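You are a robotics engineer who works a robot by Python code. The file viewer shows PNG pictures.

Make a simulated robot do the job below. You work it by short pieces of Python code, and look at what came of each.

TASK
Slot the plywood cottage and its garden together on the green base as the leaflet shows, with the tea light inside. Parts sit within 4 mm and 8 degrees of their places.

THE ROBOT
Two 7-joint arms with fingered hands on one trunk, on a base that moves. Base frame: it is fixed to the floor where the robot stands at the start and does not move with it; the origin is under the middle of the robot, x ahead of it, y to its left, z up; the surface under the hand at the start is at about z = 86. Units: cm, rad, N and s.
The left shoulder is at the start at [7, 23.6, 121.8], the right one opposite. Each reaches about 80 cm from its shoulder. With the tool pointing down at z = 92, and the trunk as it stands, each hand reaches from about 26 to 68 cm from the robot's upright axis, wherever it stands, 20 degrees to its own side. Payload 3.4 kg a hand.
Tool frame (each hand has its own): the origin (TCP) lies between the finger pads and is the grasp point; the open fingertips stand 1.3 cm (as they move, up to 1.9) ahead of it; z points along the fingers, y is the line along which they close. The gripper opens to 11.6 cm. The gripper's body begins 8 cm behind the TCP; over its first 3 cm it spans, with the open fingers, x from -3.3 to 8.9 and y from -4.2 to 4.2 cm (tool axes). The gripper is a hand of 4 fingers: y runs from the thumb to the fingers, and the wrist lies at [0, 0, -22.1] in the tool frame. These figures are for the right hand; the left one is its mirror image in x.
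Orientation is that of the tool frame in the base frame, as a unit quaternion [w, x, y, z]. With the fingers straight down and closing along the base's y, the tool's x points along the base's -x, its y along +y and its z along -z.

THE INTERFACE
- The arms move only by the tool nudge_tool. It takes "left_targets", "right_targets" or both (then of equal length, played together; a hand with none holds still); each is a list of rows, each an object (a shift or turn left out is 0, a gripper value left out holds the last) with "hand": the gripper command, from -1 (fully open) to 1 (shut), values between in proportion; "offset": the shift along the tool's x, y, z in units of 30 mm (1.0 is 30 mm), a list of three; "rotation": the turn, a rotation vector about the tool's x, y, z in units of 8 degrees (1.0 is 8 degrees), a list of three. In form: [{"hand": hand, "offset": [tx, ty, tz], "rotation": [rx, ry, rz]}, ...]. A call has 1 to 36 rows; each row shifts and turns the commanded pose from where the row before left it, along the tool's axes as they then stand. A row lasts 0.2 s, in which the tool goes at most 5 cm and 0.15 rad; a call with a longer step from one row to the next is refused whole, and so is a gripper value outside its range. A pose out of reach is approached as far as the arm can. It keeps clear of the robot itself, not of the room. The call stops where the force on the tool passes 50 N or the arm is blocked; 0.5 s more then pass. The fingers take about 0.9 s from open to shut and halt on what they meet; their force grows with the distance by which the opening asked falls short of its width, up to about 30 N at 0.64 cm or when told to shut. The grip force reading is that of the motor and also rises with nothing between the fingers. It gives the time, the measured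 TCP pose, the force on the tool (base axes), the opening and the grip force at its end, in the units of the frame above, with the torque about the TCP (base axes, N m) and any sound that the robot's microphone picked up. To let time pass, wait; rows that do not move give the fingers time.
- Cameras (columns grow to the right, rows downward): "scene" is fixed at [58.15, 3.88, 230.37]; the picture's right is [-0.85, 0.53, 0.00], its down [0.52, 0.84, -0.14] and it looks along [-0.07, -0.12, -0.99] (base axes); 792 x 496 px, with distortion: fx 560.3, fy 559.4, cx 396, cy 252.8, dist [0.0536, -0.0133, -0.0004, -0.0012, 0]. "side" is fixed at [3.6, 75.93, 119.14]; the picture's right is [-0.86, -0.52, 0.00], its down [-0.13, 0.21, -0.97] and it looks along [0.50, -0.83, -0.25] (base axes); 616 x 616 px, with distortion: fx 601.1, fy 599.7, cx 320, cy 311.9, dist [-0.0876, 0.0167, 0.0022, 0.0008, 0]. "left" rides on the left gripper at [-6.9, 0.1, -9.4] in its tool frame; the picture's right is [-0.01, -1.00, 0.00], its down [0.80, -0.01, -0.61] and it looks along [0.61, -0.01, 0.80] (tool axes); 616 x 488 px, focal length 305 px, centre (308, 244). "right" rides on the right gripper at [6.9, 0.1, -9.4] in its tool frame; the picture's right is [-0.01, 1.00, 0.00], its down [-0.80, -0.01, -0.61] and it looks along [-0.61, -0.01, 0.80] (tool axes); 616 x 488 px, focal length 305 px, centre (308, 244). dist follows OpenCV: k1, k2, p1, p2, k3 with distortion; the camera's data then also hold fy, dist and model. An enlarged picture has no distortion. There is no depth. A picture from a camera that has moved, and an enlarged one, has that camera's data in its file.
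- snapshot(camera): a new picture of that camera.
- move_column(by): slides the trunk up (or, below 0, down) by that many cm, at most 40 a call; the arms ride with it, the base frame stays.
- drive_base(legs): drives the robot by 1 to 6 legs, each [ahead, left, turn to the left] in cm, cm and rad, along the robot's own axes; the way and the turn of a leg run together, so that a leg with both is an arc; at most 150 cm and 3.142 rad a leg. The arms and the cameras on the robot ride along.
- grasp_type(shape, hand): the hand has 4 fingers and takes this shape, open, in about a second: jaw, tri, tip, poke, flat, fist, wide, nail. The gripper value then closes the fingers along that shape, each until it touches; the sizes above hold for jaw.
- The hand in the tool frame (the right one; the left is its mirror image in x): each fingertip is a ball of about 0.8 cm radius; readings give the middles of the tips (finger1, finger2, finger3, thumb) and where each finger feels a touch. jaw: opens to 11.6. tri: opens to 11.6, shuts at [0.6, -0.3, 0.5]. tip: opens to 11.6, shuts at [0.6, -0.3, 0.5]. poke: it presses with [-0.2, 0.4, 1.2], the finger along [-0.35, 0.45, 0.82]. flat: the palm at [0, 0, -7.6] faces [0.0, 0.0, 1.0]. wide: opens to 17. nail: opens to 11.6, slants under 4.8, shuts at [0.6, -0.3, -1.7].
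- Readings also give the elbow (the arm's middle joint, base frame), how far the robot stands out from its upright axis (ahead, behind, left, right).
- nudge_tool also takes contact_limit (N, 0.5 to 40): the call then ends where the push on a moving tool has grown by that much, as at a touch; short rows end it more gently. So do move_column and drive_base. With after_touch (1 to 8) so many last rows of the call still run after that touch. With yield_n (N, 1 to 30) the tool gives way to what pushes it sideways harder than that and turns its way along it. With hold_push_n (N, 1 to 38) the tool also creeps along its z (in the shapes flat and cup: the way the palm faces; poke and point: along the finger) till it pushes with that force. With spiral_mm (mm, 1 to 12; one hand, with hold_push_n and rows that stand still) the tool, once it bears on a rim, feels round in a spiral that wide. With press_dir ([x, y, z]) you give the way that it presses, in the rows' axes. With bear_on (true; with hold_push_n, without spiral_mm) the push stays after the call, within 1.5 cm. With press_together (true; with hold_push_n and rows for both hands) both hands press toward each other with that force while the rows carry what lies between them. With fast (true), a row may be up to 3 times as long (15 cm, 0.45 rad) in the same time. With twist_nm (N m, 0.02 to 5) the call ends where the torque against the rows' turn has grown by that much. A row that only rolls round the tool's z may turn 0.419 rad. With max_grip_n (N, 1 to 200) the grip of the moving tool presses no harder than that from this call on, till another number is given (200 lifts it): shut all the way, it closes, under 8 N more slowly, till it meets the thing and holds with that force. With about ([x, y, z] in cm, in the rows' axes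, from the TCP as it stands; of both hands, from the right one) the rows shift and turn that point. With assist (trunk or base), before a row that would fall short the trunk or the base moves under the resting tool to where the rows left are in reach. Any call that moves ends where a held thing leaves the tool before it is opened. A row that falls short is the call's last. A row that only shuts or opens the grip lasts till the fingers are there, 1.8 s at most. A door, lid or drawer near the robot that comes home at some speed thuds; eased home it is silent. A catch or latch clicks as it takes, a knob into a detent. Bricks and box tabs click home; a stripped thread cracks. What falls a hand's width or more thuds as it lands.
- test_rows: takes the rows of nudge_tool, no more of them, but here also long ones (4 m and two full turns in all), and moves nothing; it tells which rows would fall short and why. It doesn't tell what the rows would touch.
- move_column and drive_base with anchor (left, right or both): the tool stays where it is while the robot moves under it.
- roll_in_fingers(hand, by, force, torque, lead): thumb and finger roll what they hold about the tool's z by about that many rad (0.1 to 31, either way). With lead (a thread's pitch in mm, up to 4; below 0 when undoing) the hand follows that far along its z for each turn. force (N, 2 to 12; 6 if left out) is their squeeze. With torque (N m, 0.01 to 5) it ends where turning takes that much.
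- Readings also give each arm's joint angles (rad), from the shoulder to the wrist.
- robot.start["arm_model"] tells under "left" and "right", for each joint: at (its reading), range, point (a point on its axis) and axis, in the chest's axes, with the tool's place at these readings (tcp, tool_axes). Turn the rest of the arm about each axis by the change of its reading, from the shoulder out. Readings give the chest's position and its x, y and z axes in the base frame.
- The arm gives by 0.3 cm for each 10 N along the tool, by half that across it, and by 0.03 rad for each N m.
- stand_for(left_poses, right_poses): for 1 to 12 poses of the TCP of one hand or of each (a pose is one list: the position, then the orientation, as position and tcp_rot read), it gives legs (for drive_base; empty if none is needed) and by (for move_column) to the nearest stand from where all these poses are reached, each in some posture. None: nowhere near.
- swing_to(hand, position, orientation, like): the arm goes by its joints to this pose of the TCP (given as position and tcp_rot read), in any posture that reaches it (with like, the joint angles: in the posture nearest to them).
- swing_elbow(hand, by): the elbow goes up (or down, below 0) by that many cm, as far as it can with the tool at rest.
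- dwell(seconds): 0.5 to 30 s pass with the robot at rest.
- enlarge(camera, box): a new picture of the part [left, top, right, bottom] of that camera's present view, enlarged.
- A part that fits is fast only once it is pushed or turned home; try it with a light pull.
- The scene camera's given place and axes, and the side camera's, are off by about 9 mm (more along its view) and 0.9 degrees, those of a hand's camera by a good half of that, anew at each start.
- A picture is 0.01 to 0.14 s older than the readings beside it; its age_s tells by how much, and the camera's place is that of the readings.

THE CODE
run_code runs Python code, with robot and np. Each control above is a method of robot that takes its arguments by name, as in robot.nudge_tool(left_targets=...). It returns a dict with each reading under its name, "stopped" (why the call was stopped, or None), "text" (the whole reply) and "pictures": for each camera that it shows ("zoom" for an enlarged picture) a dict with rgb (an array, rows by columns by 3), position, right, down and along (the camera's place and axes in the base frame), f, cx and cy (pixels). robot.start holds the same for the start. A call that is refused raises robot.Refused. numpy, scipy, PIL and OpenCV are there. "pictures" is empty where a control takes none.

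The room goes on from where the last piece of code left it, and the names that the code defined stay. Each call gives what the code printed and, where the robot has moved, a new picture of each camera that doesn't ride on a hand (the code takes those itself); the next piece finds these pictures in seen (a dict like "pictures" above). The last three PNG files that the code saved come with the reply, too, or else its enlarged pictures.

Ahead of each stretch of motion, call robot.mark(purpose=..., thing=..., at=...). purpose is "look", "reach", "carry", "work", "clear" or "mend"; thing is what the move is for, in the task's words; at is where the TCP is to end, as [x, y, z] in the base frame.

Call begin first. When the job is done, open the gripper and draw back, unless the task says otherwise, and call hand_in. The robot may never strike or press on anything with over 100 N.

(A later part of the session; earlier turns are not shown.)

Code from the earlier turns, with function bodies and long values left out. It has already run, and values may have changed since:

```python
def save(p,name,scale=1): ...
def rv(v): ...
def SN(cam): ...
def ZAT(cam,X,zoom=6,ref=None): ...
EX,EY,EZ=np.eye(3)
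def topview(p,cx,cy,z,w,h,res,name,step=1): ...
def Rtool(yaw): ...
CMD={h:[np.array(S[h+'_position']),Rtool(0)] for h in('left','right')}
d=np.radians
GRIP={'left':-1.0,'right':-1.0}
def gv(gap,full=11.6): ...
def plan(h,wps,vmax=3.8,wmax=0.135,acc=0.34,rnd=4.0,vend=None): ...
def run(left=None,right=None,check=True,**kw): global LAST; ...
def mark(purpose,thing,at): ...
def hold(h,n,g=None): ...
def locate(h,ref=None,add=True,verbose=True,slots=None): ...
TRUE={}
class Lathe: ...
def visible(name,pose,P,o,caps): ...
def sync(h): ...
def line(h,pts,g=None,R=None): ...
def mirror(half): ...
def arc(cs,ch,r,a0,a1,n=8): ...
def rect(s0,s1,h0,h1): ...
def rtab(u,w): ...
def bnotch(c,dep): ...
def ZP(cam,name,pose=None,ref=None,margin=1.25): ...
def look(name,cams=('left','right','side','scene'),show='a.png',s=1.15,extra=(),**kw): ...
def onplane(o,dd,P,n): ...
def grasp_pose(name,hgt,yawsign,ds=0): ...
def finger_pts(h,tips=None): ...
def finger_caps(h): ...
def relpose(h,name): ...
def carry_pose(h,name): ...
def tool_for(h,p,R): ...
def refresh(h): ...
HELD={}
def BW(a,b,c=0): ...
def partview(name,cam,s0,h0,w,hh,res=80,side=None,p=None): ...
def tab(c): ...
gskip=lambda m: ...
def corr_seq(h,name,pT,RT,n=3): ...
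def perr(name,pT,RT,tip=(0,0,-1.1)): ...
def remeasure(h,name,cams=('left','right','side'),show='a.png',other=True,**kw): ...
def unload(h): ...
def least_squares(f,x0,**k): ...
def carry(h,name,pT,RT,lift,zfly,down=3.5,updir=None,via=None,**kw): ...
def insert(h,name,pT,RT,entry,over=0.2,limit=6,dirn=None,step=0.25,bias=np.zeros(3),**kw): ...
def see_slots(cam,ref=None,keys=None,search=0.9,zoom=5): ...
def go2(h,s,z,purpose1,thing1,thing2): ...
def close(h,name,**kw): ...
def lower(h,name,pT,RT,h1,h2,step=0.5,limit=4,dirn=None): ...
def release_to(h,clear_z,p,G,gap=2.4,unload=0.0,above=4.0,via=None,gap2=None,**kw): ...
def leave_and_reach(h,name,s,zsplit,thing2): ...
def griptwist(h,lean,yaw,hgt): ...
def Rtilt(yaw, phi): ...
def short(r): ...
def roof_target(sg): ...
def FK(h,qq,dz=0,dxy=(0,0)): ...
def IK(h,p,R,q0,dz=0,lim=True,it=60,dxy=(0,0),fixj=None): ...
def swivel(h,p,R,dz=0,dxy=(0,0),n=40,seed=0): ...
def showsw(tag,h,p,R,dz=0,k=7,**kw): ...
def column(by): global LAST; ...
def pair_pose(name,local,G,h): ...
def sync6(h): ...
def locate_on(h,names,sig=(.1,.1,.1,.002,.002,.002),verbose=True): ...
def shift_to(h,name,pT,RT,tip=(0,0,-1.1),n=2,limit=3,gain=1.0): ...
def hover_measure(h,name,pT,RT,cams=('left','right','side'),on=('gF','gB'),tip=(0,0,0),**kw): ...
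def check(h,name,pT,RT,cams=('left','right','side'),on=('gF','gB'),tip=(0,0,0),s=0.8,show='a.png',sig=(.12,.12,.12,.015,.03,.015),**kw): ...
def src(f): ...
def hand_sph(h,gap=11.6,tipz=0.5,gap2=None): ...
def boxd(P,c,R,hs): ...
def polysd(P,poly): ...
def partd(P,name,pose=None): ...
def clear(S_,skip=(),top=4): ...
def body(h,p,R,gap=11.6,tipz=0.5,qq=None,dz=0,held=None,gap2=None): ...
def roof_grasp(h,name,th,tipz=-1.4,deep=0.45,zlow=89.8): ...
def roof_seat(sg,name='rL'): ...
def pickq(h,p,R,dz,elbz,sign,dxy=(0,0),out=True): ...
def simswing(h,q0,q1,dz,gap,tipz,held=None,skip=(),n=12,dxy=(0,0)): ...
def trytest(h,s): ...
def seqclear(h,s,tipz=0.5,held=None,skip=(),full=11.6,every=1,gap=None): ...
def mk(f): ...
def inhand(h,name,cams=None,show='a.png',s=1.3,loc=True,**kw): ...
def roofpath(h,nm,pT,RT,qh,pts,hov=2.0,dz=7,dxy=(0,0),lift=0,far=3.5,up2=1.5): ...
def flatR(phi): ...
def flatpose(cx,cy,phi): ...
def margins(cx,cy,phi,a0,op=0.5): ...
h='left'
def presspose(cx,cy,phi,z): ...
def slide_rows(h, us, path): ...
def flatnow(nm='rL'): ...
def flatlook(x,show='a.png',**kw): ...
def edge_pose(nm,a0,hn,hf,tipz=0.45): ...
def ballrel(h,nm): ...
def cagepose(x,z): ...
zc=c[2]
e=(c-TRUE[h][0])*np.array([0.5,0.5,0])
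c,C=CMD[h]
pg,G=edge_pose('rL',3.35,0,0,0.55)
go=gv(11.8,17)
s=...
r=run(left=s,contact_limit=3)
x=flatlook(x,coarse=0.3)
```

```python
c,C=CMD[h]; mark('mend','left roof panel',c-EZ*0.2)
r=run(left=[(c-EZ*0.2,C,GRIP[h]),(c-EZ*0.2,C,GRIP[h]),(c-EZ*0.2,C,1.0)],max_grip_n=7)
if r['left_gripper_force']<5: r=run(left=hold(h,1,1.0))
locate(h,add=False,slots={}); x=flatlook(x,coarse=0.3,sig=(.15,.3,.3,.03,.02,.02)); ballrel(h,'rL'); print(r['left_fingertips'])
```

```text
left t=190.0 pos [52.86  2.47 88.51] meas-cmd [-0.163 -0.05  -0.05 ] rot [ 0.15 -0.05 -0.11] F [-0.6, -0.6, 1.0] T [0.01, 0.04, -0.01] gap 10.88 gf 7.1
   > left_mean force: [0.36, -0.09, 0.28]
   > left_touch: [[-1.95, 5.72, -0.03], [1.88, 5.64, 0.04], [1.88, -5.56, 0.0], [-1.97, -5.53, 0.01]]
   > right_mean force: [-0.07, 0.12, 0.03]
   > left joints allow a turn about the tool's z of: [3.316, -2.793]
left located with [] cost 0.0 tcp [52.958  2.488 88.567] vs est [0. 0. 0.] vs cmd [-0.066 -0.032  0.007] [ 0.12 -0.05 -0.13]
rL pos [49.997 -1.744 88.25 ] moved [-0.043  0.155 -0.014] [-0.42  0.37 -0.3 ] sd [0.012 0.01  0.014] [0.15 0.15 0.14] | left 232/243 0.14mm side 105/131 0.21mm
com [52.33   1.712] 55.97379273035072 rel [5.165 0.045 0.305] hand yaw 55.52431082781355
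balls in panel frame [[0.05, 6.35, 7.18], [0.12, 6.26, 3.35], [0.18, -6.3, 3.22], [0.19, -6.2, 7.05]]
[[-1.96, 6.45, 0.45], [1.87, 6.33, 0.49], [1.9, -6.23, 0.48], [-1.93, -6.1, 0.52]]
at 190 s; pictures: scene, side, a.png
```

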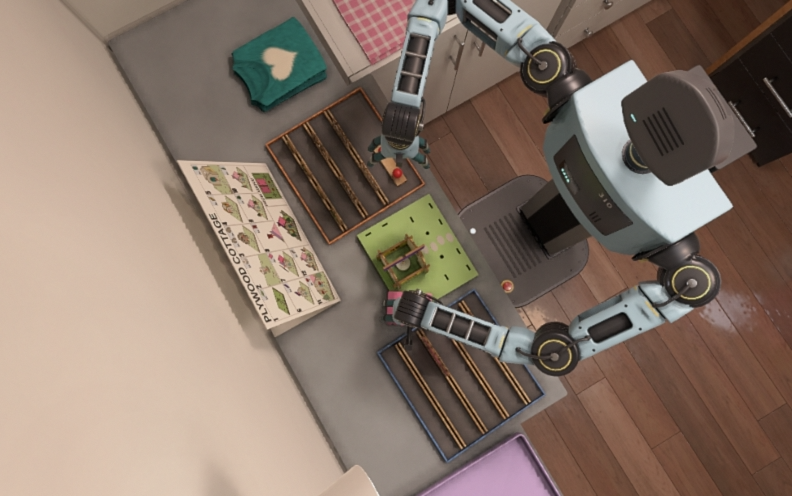

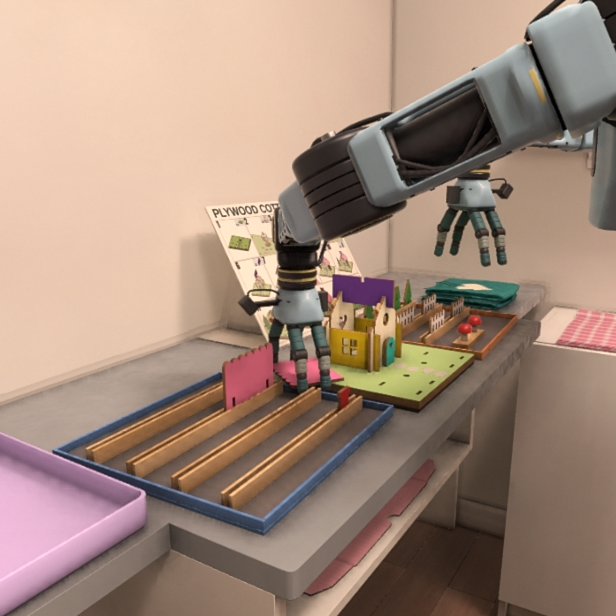

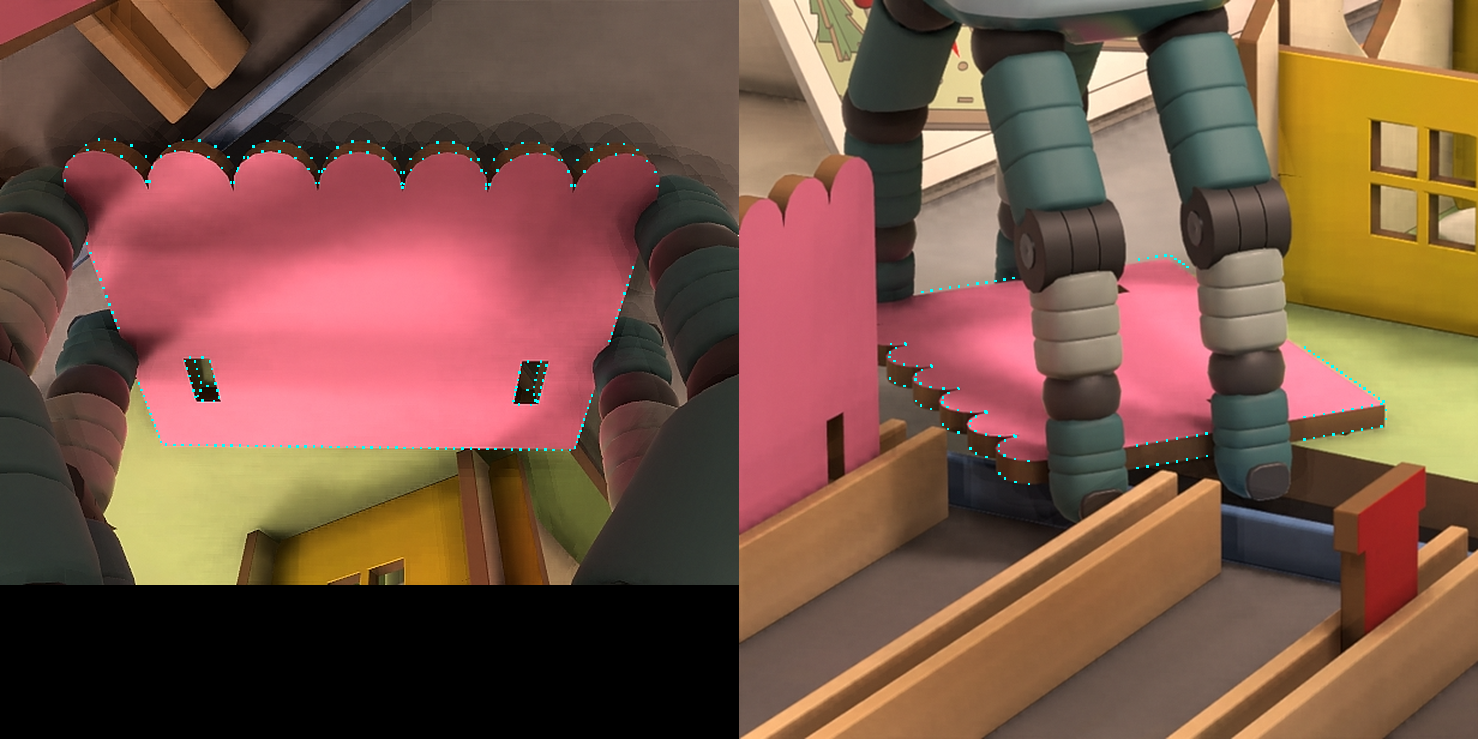

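```python
inhand(h,'rL',show=None)
c,C=CMD[h]; mark('mend','left roof panel',c+EZ*0.65)
r=run(left=line(h,[c+EZ*0.15,c+EZ*0.45,c+EZ*0.65]),max_grip_n=11); print(r['left_fingertips'])
inhand(h,'rL',show=None)
for i in range(2):
    r=robot.dwell(seconds=4); LAST=r; print(r['left_gripper_force'],r['left_fingertips'],r['left_touch']); inhand(h,'rL',show='a.png')
ballrel(h,'rL')
```

```text
rL pos [50.021 -1.742 88.271] moved [-0.041 -0.012  0.014] [-0.1  -0.28  0.31] sd [0.018 0.01  0.014] [0.12 0.2  0.19] | left 236/243 0.05mm
t=190.0 in-hand change of centre [-0.015 -0.01  -0.045] deg [-0.32 -0.27 -0.1 ] centre [-0.05  0.08  0.31] normal [ 0.004 -0.     1.   ]
left t=191.0 pos [52.98  2.52 89.09] meas-cmd [-0.043  0.    -0.12 ] rot [ 0.15 -0.05 -0.11] F [-0.3, 0.5, 0.1] T [0.0, 0.0, -0.02] gap 10.93 gf 10.6
   > left_touch: [[-1.92, 5.75, 0.14], [1.93, 5.57, 0.12], [1.86, -5.56, 0.07], [-1.85, -5.51, 0.19]]
   > left joints allow a turn about the tool's z of: [3.316, -2.793]
[[-1.92, 6.35, 0.46], [1.88, 6.19, 0.5], [1.9, -6.23, 0.48], [-1.93, -6.1, 0.52]]
rL pos [50.104 -1.8   88.794] moved [ 0.07  -0.025  0.006] [ 0.03 -0.57 -0.22] sd [0.018 0.01  0.015] [0.13 0.2  0.21] | left 239/242 0.05mm
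t=191.0 in-hand change of centre [-0.006 -0.025  0.061] deg [ 0.22 -0.57  0.03] centre [-0.06  0.05  0.37] normal [-0.006 -0.004  1.   ]
11.3 [[-1.92, 6.35, 0.46], [1.94, 6.18, 0.45], [1.9, -6.23, 0.48], [-1.93, -6.1, 0.52]] [[-1.89, 5.66, 0.14], [1.88, 5.54, 0.06], [1.87, -5.63, 0.01], [-1.87, -5.46, 0.07]]
rL pos [50.09  -1.821 88.811] moved [ 0.002  0.004 -0.003] [-0.03  0.06 -0.02] sd [0.017 0.01  0.015] [0.13 0.2  0.21] | left 238/242 0.05mm
t=195.0 in-hand change of centre [0.003 0.004 0.003] deg [ 0.02  0.06 -0.03] centre [-0.05  0.06  0.37] normal [-0.005 -0.004  1.   ]
11.0 [[-1.92, 6.35, 0.46], [1.94, 6.18, 0.45], [1.9, -6.23, 0.48], [-1.93, -6.1, 0.52]] [[-1.93, 5.68, 0.06], [1.87, 5.63, 0.2], [1.84, -5.61, 0.1], [-1.94, -5.55, 0.13]]
rL pos [50.09  -1.818 88.807] moved [-0.003  0.004  0.003] [-0.03 -0.04  0.03] sd [0.017 0.01  0.015] [0.13 0.2  0.2 ] | left 235/241 0.05mm
t=199.0 in-hand change of centre [-0.003  0.004 -0.004] deg [-0.03 -0.04 -0.03] centre [-0.06  0.06  0.37] normal [-0.006 -0.004  1.   ]
balls in panel frame [[0.08, 6.27, 7.13], [0.05, 6.14, 3.27], [0.13, -6.27, 3.18], [0.19, -6.18, 7.01]]
at 199 s; pictures: scene, side, a.png
```

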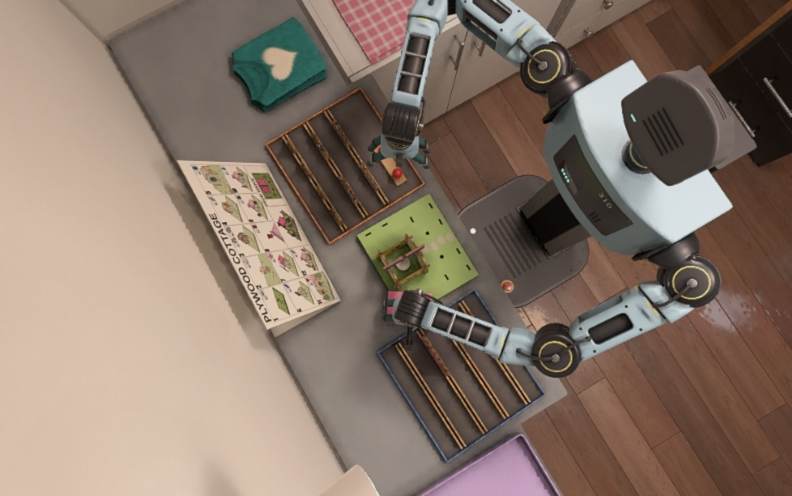

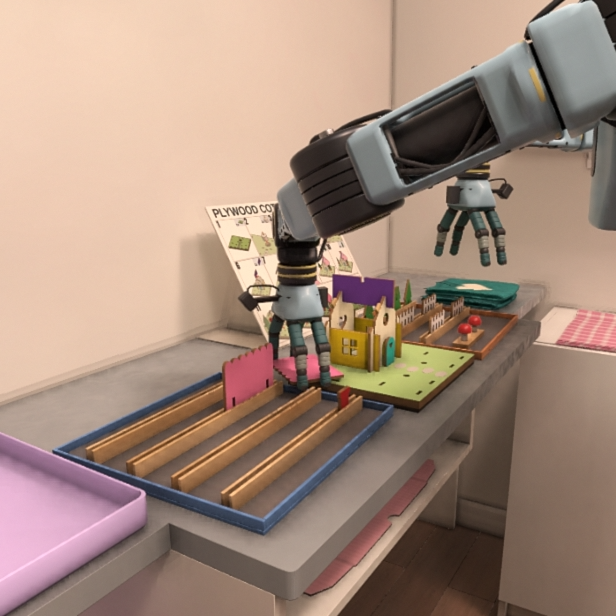

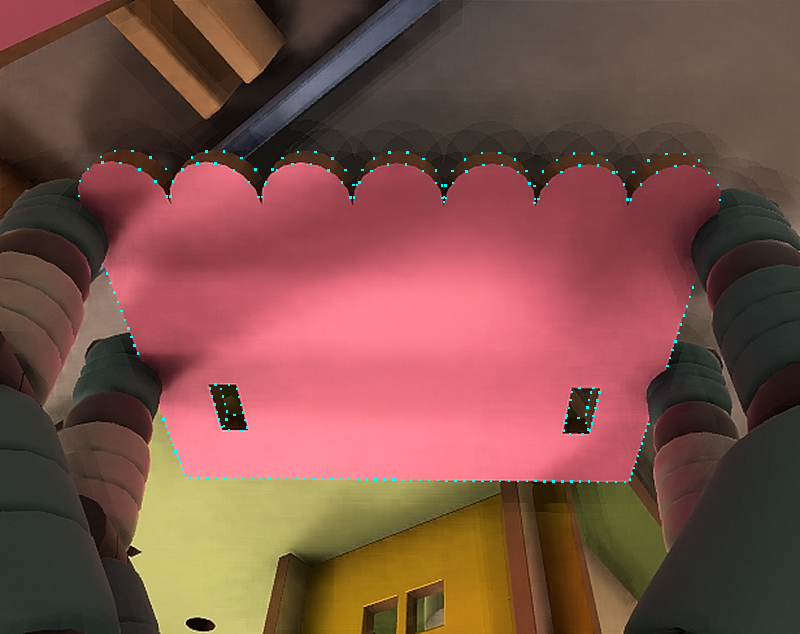

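```python
c,C=CMD[h]; pT,RT=roof_seat(1); nv=-RT[:,0]; tp,B=tool_for(h,pT+nv*2.0,RT); print(tp,B[:,2])
Rm=rv([-d(15),0,0])@Rtool(d(90))
w=[(c+EZ*1.5,C,None),(np.array([52.3,2.9,92.0]),Rtool(d(70)),None),(np.array([49.5,2.7,93.4]),rv([-d(5),0,0])@Rtool(d(86)),None),(np.array([47.9,2.0,94.8]),Rm,None)]
s=plan(h,w,rnd=1.5,vmax=1.2,wmax=0.09,acc=0.22); print(len(s),Rm[:,2]); seqclear(h,s,0.5,held='rL',skip=('rL',),gap=10.9,every=2)
mark('carry','left roof panel',s[-1][0]); r=run(left=s); print(r['left_fingertips'])
inhand(h,'rL'); ballrel(h,'rL')
```

```text
[47.941 -3.355 97.529] [-0.005 -0.711 -0.703]
16 [ 0.    -0.259 -0.966]
0 [53.   2.5 89.3] [ 0.  0. -1.] [(0.65, 'gB', 'held'), (0.68, 'base', 'distal')]
2 [53.   2.5 90.3] [ 0.  0. -1.] [(0.64, 'gB', 'held'), (0.9, 'wL', 'held')]
4 [52.7  2.7 91.3] [ 0.  0. -1.] [(0.95, 'gB', 'held'), (1.35, 'wL', 'held')]
6 [51.9  2.9 92.2] [-0.   -0.01 -1.  ] [(1.19, 'gB', 'held'), (1.82, 'wL', 'held')]
8 [50.3  2.8 93. ] [-0.   -0.06 -1.  ] [(1.13, 'gB', 'held'), (1.94, 'wL', 'held')]
10 [49.1  2.5 93.8] [-0.   -0.13 -0.99] [(1.09, 'gB', 'held'), (1.44, 'gF', 'held')]
12 [48.3  2.2 94.4] [-0.   -0.21 -0.98] [(1.42, 'gB', 'held'), (1.46, 'gF', 'held')]
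14 [47.9  2.  94.8] [-0.   -0.25 -0.97] [(1.71, 'gF', 'held'), (1.75, 'gB', 'held')]
15 [47.9  2.  94.8] [ 0.   -0.26 -0.97] [(1.75, 'gF', 'held'), (1.79, 'gB', 'held')]
left t=202.6 pos [47.88  2.   94.79] meas-cmd [-0.02  0.   -0.01] rot [-0.11 -0.16  0.02] F [0.2, 0.1, -0.9] T [-0.01, -0.01, 0.02] gap 11.07 gf 11.1
   > left_touch: [[-1.9, 5.78, 0.15], [1.87, 5.7, 0.11], [1.92, -5.53, 0.27], [-1.92, -5.42, 0.17]]
   > left joints allow a turn about the tool's z of: [4.014, -2.443]
[[-1.9, 6.43, 0.5], [1.94, 6.18, 0.45], [1.92, -6.15, 0.56], [-1.9, -6.02, 0.62]]
rL pos [47.801 -3.049 95.765] moved [ 0.035  0.074 -0.004] [-0.06  0.5   0.39] sd [0.018 0.01  0.015] [0.13 0.2  0.2 ] | left 239/240 0.05mm
t=202.6 in-hand change of centre [0.004 0.075 0.044] deg [-0.39  0.51 -0.06] centre [-0.05  0.13  0.41] normal [0.003 0.003 1.   ]
balls in panel frame [[0.1, 6.27, 7.12], [0.06, 6.07, 3.28], [0.14, -6.26, 3.16], [0.19, -6.18, 6.98]]
at 203 s; pictures: scene, side, a.png
```

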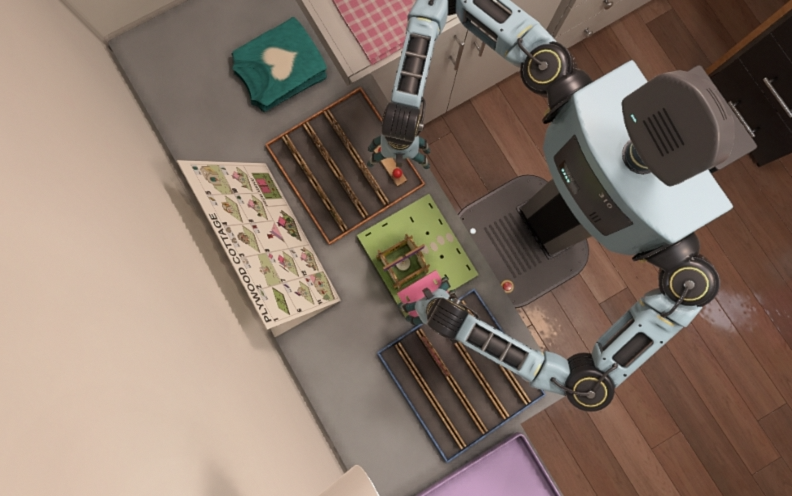

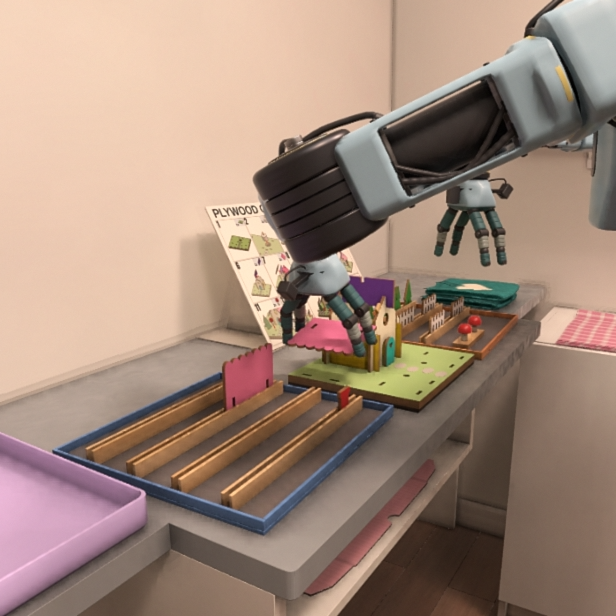

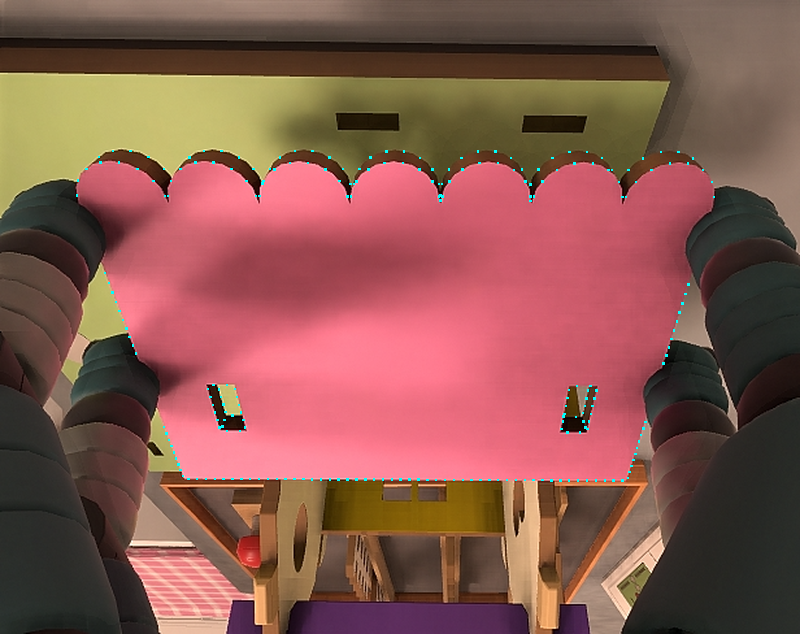

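```python
c,C=CMD[h]; tp,B=tool_for(h,pT+nv*1.6,RT)
w=[(np.array([47.9,0.3,96.8]),rv([-d(31),0,0])@Rtool(d(90)),None),(tp+nv*1.2+RT[:,2]*0.5,B,None),(tp+nv*0.15,B,None),(tp,B,None)]
s=plan(h,w,rnd=1.5,vmax=1.2,wmax=0.09,acc=0.22); seqclear(h,s,0.5,held='rL',skip=('rL',),gap=10.9,every=2)
mark('carry','left roof panel',s[-1][0]); r=run(left=s); print(r['left_fingertips'])
locate(h,add=False); locate('right',add=False,verbose=False)
inhand(h,'rL',loc=False,show=None); ballrel(h,'rL'); perr('rL',pT,RT,tip=(0.25,0,2.53))
save(SN('left'),'a.png',1.5); save(ZAT('side',pT,5),'b.png',1.3); save(ZAT('right',pT,3),'c.png',1.4)
```

```text
0 [47.9  1.9 94.9] [ 0.   -0.27 -0.96] [(1.82, 'gB', 'held'), (1.82, 'gF', 'held')]
2 [47.9  1.5 95.4] [ 0.   -0.34 -0.94] [(2.27, 'gB', 'held'), (2.29, 'gF', 'held')]
4 [47.9  0.5 96.5] [-0.   -0.48 -0.88] [(2.27, 'gB', 'held'), (2.27, 'gF', 'held')]
6 [48.  -1.1 97.3] [ 0.   -0.62 -0.79] [(2.47, 'gB', 'held'), (2.51, 'gF', 'held')]
8 [48.  -2.4 97.7] [ 0.   -0.7  -0.71] [(2.06, 'gF', 'distal'), (2.18, 'gB', 'distal')]
10 [48.  -3.3 97.4] [ 0.   -0.7  -0.71] [(1.43, 'gB', 'held'), (1.44, 'gF', 'distal')]
12 [48.  -3.6 97.3] [ 0.   -0.7  -0.71] [(1.14, 'gB', 'held'), (1.17, 'gF', 'held')]
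left t=205.5 pos [48.12 -3.62 97.21] meas-cmd [ 0.107 -0.013 -0.067] rot [ 0.18 -0.06 -0.03] F [-0.3, 0.7, 0.4] T [0.01, 0.0, 0.0] gap 10.87 gf 11.0
   > left_touch: [[-1.92, 5.71, 0.09], [1.96, 5.66, 0.06], [1.9, -5.51, 0.06], [-1.86, -5.54, 0.12]]
   > left joints allow a turn about the tool's z of: [3.665, -2.269]
[[-1.85, 6.28, 0.55], [1.94, 6.18, 0.45], [1.87, -6.07, 0.54], [-1.87, -5.97, 0.46]]
left located with [] cost 0.0 tcp [48.088 -3.543 97.311] vs est [0. 0. 0.] vs cmd [0.076 0.064 0.034] [ 0.12 -0.07  0.  ]
rL pos [ 47.964  -7.484 100.647] moved [-0.014 -0.019 -0.001] [ 0.02 -0.29 -0.31] sd [0.018 0.01  0.015] [0.12 0.21 0.2 ] | left 233/237 0.05mm
t=205.5 in-hand change of centre [ 0.001 -0.02  -0.019] deg [ 0.3  -0.29  0.02] centre [-0.05  0.12  0.39] normal [-0.002 -0.002  1.   ]
balls in panel frame [[0.15, 6.15, 7.07], [0.04, 6.09, 3.27], [0.16, -6.16, 3.21], [0.09, -6.1, 6.95]]
rL error (normal, along, up) [-1.669 -0.094  0.023] deg (roll, lean, yaw) [ 0.06 -0.41 -0.36]
at 205 s; pictures: scene, side, a.png, b.png, c.png
```

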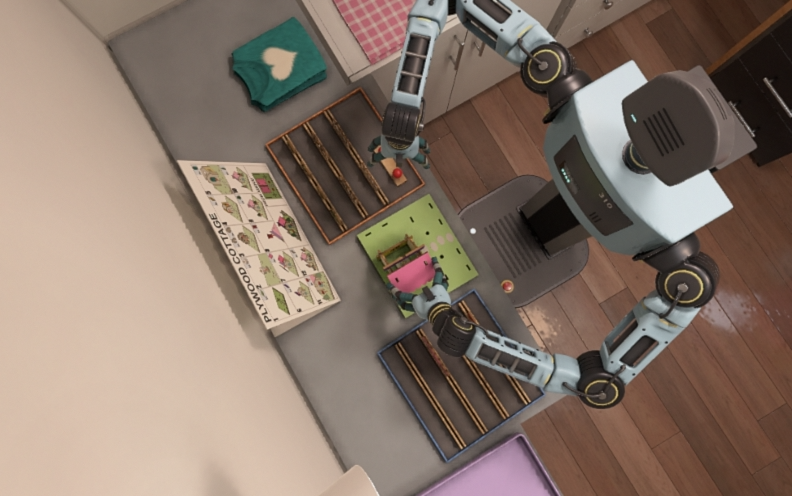

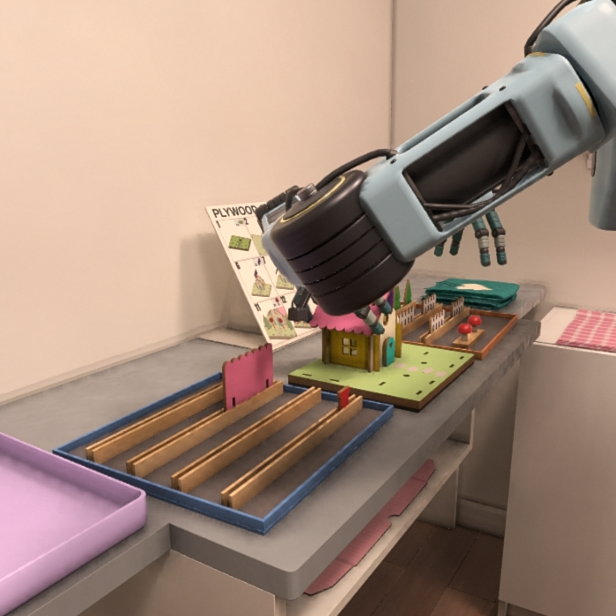

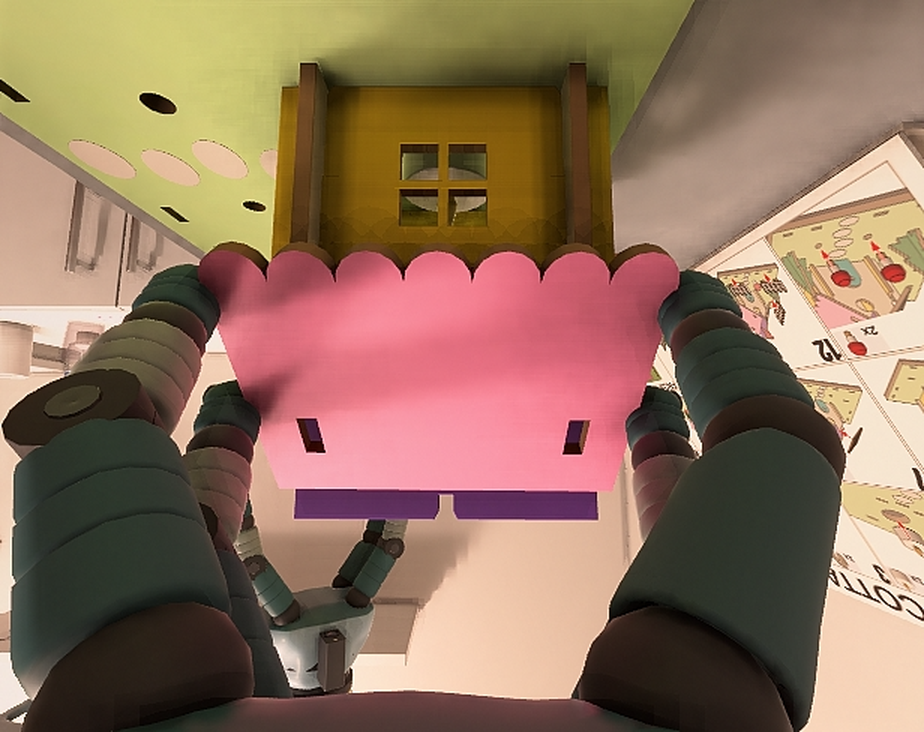

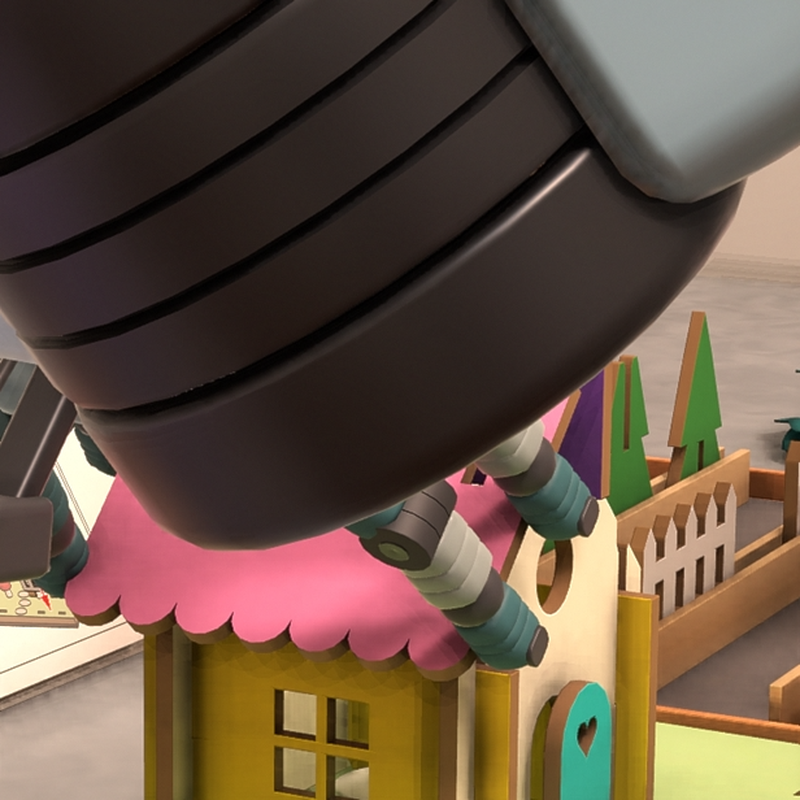

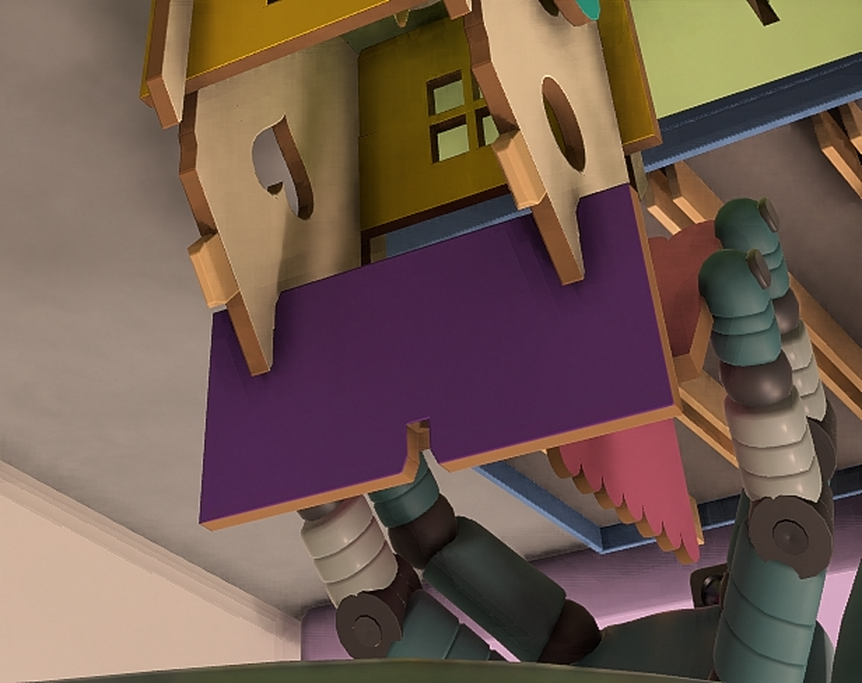

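```python
TIPR=(0.25,0,2.53)
def roofcheck(h,nm,pT,RT,on,cams,show='a.png'):
    locate(h,add=False,slots={},verbose=False); carry_pose(h,nm)
    locate_on(h,on,sig=(.08,.08,.08,.0012,.0012,.0012)); carry_pose(h,nm)
    look(nm,cams=cams,coarse=0,sig=(.1,.1,.1,.01,.02,.01),ranges=(.12,.08,.05),s=0.85,show=show); HELD[h]=relpose(h,nm); return perr(nm,pT,RT,tip=TIPR)
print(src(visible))
roofcheck(h,'rL',pT,RT,['wL','ridge','gF','gB'],('left','side','scene'),show=None)
r=lower(h,'rL',pT,RT,1.35,1.0,step=0.35,limit=3,dirn=nv)
roofcheck(h,'rL',pT,RT,['wL','ridge','gF','gB'],('left','side','scene'))
```

```text
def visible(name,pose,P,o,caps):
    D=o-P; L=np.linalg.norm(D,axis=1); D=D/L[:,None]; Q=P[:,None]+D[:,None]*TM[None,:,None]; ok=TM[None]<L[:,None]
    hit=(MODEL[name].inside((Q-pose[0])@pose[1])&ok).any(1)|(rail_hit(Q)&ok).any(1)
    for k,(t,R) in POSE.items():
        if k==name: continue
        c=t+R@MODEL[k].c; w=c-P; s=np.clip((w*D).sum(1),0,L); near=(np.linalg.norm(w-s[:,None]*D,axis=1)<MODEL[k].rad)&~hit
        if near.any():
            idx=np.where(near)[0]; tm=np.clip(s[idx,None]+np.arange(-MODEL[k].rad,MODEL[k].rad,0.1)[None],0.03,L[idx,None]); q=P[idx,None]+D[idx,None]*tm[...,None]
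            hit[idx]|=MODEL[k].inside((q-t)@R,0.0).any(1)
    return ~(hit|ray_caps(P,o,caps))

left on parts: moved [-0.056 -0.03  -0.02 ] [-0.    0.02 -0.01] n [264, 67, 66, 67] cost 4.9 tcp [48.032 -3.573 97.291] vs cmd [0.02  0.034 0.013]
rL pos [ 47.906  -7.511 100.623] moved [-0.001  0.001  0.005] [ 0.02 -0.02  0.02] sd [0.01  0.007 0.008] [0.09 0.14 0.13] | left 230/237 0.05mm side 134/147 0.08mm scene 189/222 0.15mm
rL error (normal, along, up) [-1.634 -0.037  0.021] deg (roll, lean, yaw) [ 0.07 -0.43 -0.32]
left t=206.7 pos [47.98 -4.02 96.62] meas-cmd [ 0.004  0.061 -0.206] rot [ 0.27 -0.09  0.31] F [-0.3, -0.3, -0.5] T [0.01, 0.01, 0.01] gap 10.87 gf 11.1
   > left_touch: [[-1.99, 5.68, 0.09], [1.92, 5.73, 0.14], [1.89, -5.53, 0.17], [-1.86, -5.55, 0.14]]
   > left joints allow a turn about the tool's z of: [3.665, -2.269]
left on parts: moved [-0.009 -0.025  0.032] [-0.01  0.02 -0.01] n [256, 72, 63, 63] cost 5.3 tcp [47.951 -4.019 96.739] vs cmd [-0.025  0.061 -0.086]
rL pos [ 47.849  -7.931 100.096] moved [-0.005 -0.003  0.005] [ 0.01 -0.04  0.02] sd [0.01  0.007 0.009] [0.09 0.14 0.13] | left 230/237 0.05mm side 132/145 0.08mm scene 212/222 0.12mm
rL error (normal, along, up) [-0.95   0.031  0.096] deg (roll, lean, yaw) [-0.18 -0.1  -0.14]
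at 207 s; pictures: scene, side, a.png
```

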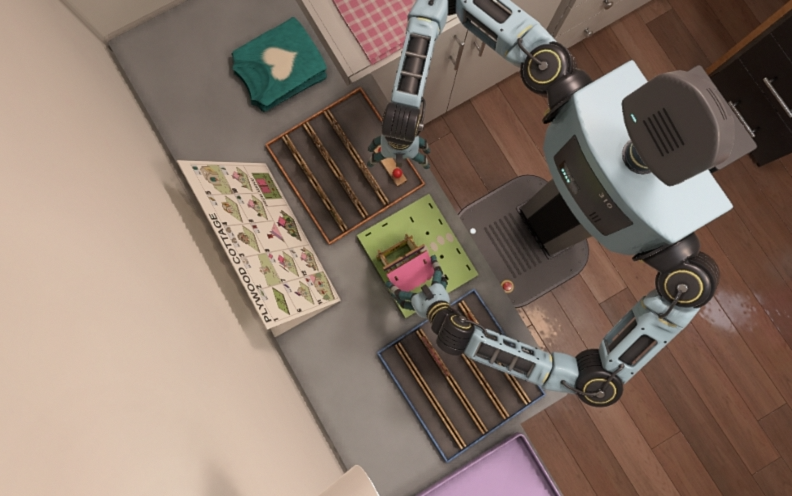

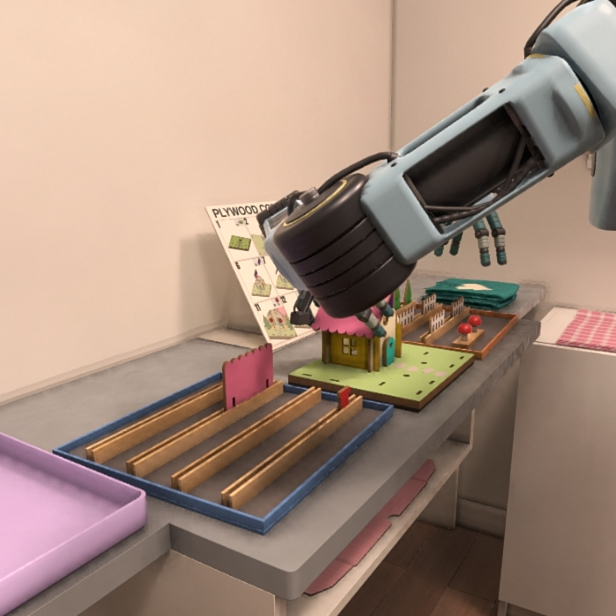

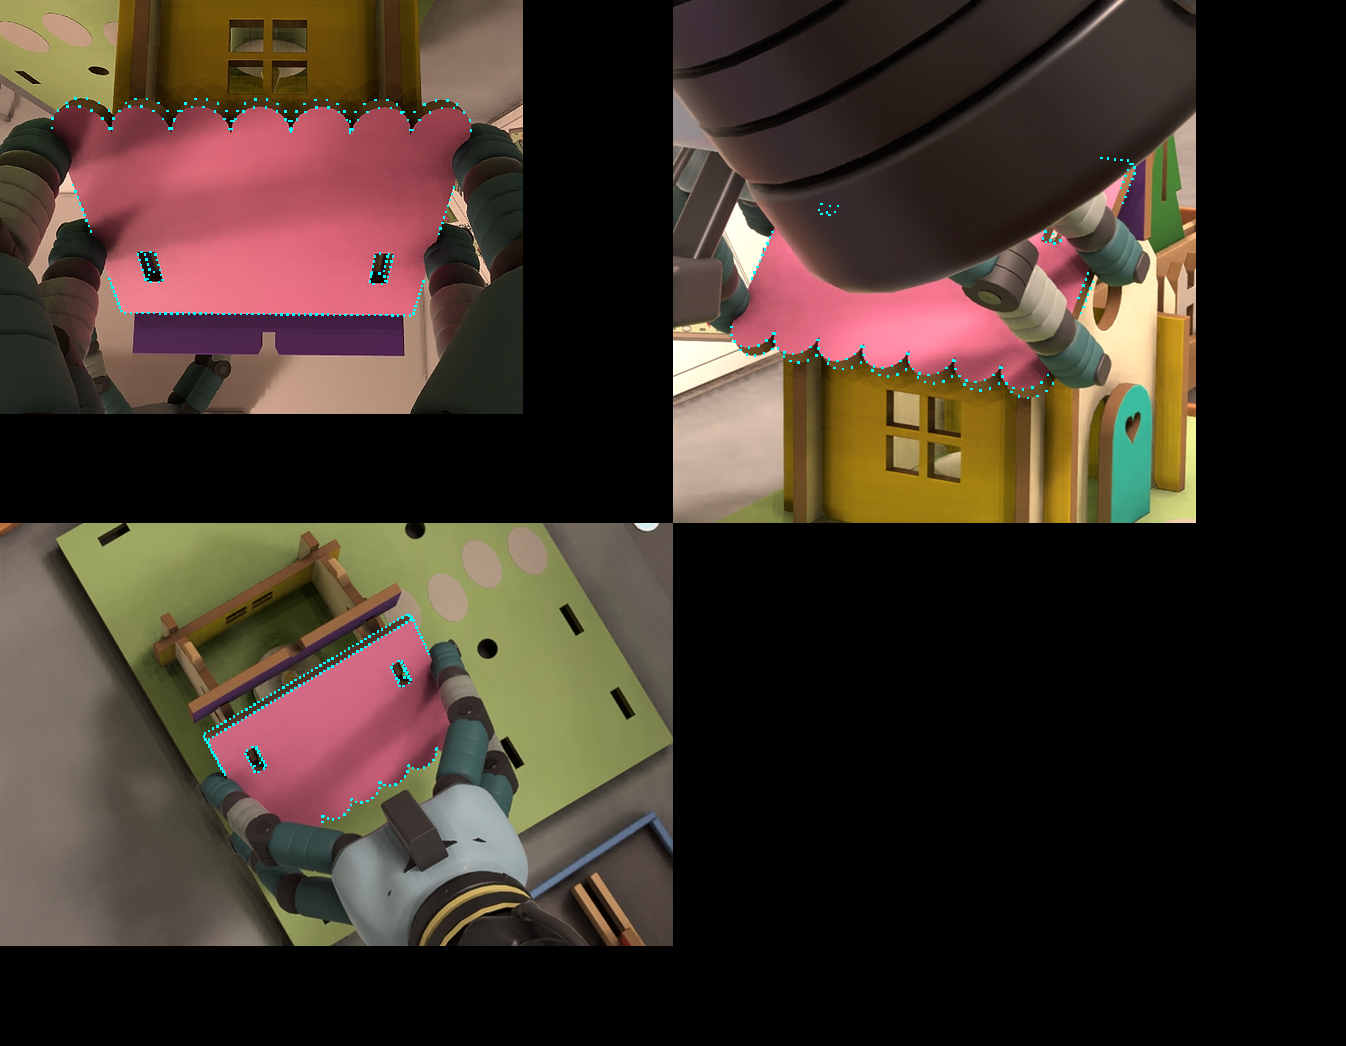

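```python
r=insert(h,'rL',pT,RT,0.95,over=0.15,limit=3,dirn=nv,step=0.19)
print(r['left_fingertips'])
roofcheck(h,'rL',pT,RT,['wL','ridge','gF','gB'],('left','side','scene')); ballrel(h,'rL')
save(ZAT('scene',pT,6),'b.png',1.4)
```

```text
left t=208.7 pos [48.   -4.91 96.07] meas-cmd [-0.016  0.019 -0.042] rot [-0.06 -0.11  0.21] F [0.4, 1.2, 1.6] T [-0.01, -0.01, 0.01] gap 10.86 gf 10.9
   > left_touch: [[-1.96, 5.67, 0.13], [1.86, 5.71, 0.07], [1.88, -5.49, 0.1], [-1.87, -5.51, 0.14]]
   > left joints allow a turn about the tool's z of: [3.665, -2.269]
[[-1.85, 6.28, 0.55], [1.94, 6.18, 0.45], [1.87, -6.07, 0.54], [-1.86, -6.03, 0.45]]
left on parts: moved [0.003 0.096 0.038] [ 0.02 -0.01 -0.01] n [243, 78, 62, 64] cost 6.6 tcp [47.967 -4.789 96.155] vs cmd [-0.049  0.14   0.043]
rL pos [47.858 -8.693 99.535] moved [-0.004 -0.019 -0.01 ] [-0.   -0.21 -0.08] sd [0.01  0.007 0.009] [0.1  0.13 0.13] | left 201/206 0.05mm side 128/133 0.08mm scene 163/208 0.15mm
rL error (normal, along, up) [-0.007  0.01  -0.048] deg (roll, lean, yaw) [ 0.1   0.06 -0.04]
balls in panel frame [[0.17, 6.17, 7.06], [0.04, 6.11, 3.27], [0.17, -6.14, 3.21], [0.11, -6.14, 6.95]]
at 209 s; pictures: scene, side, a.png, b.png
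```

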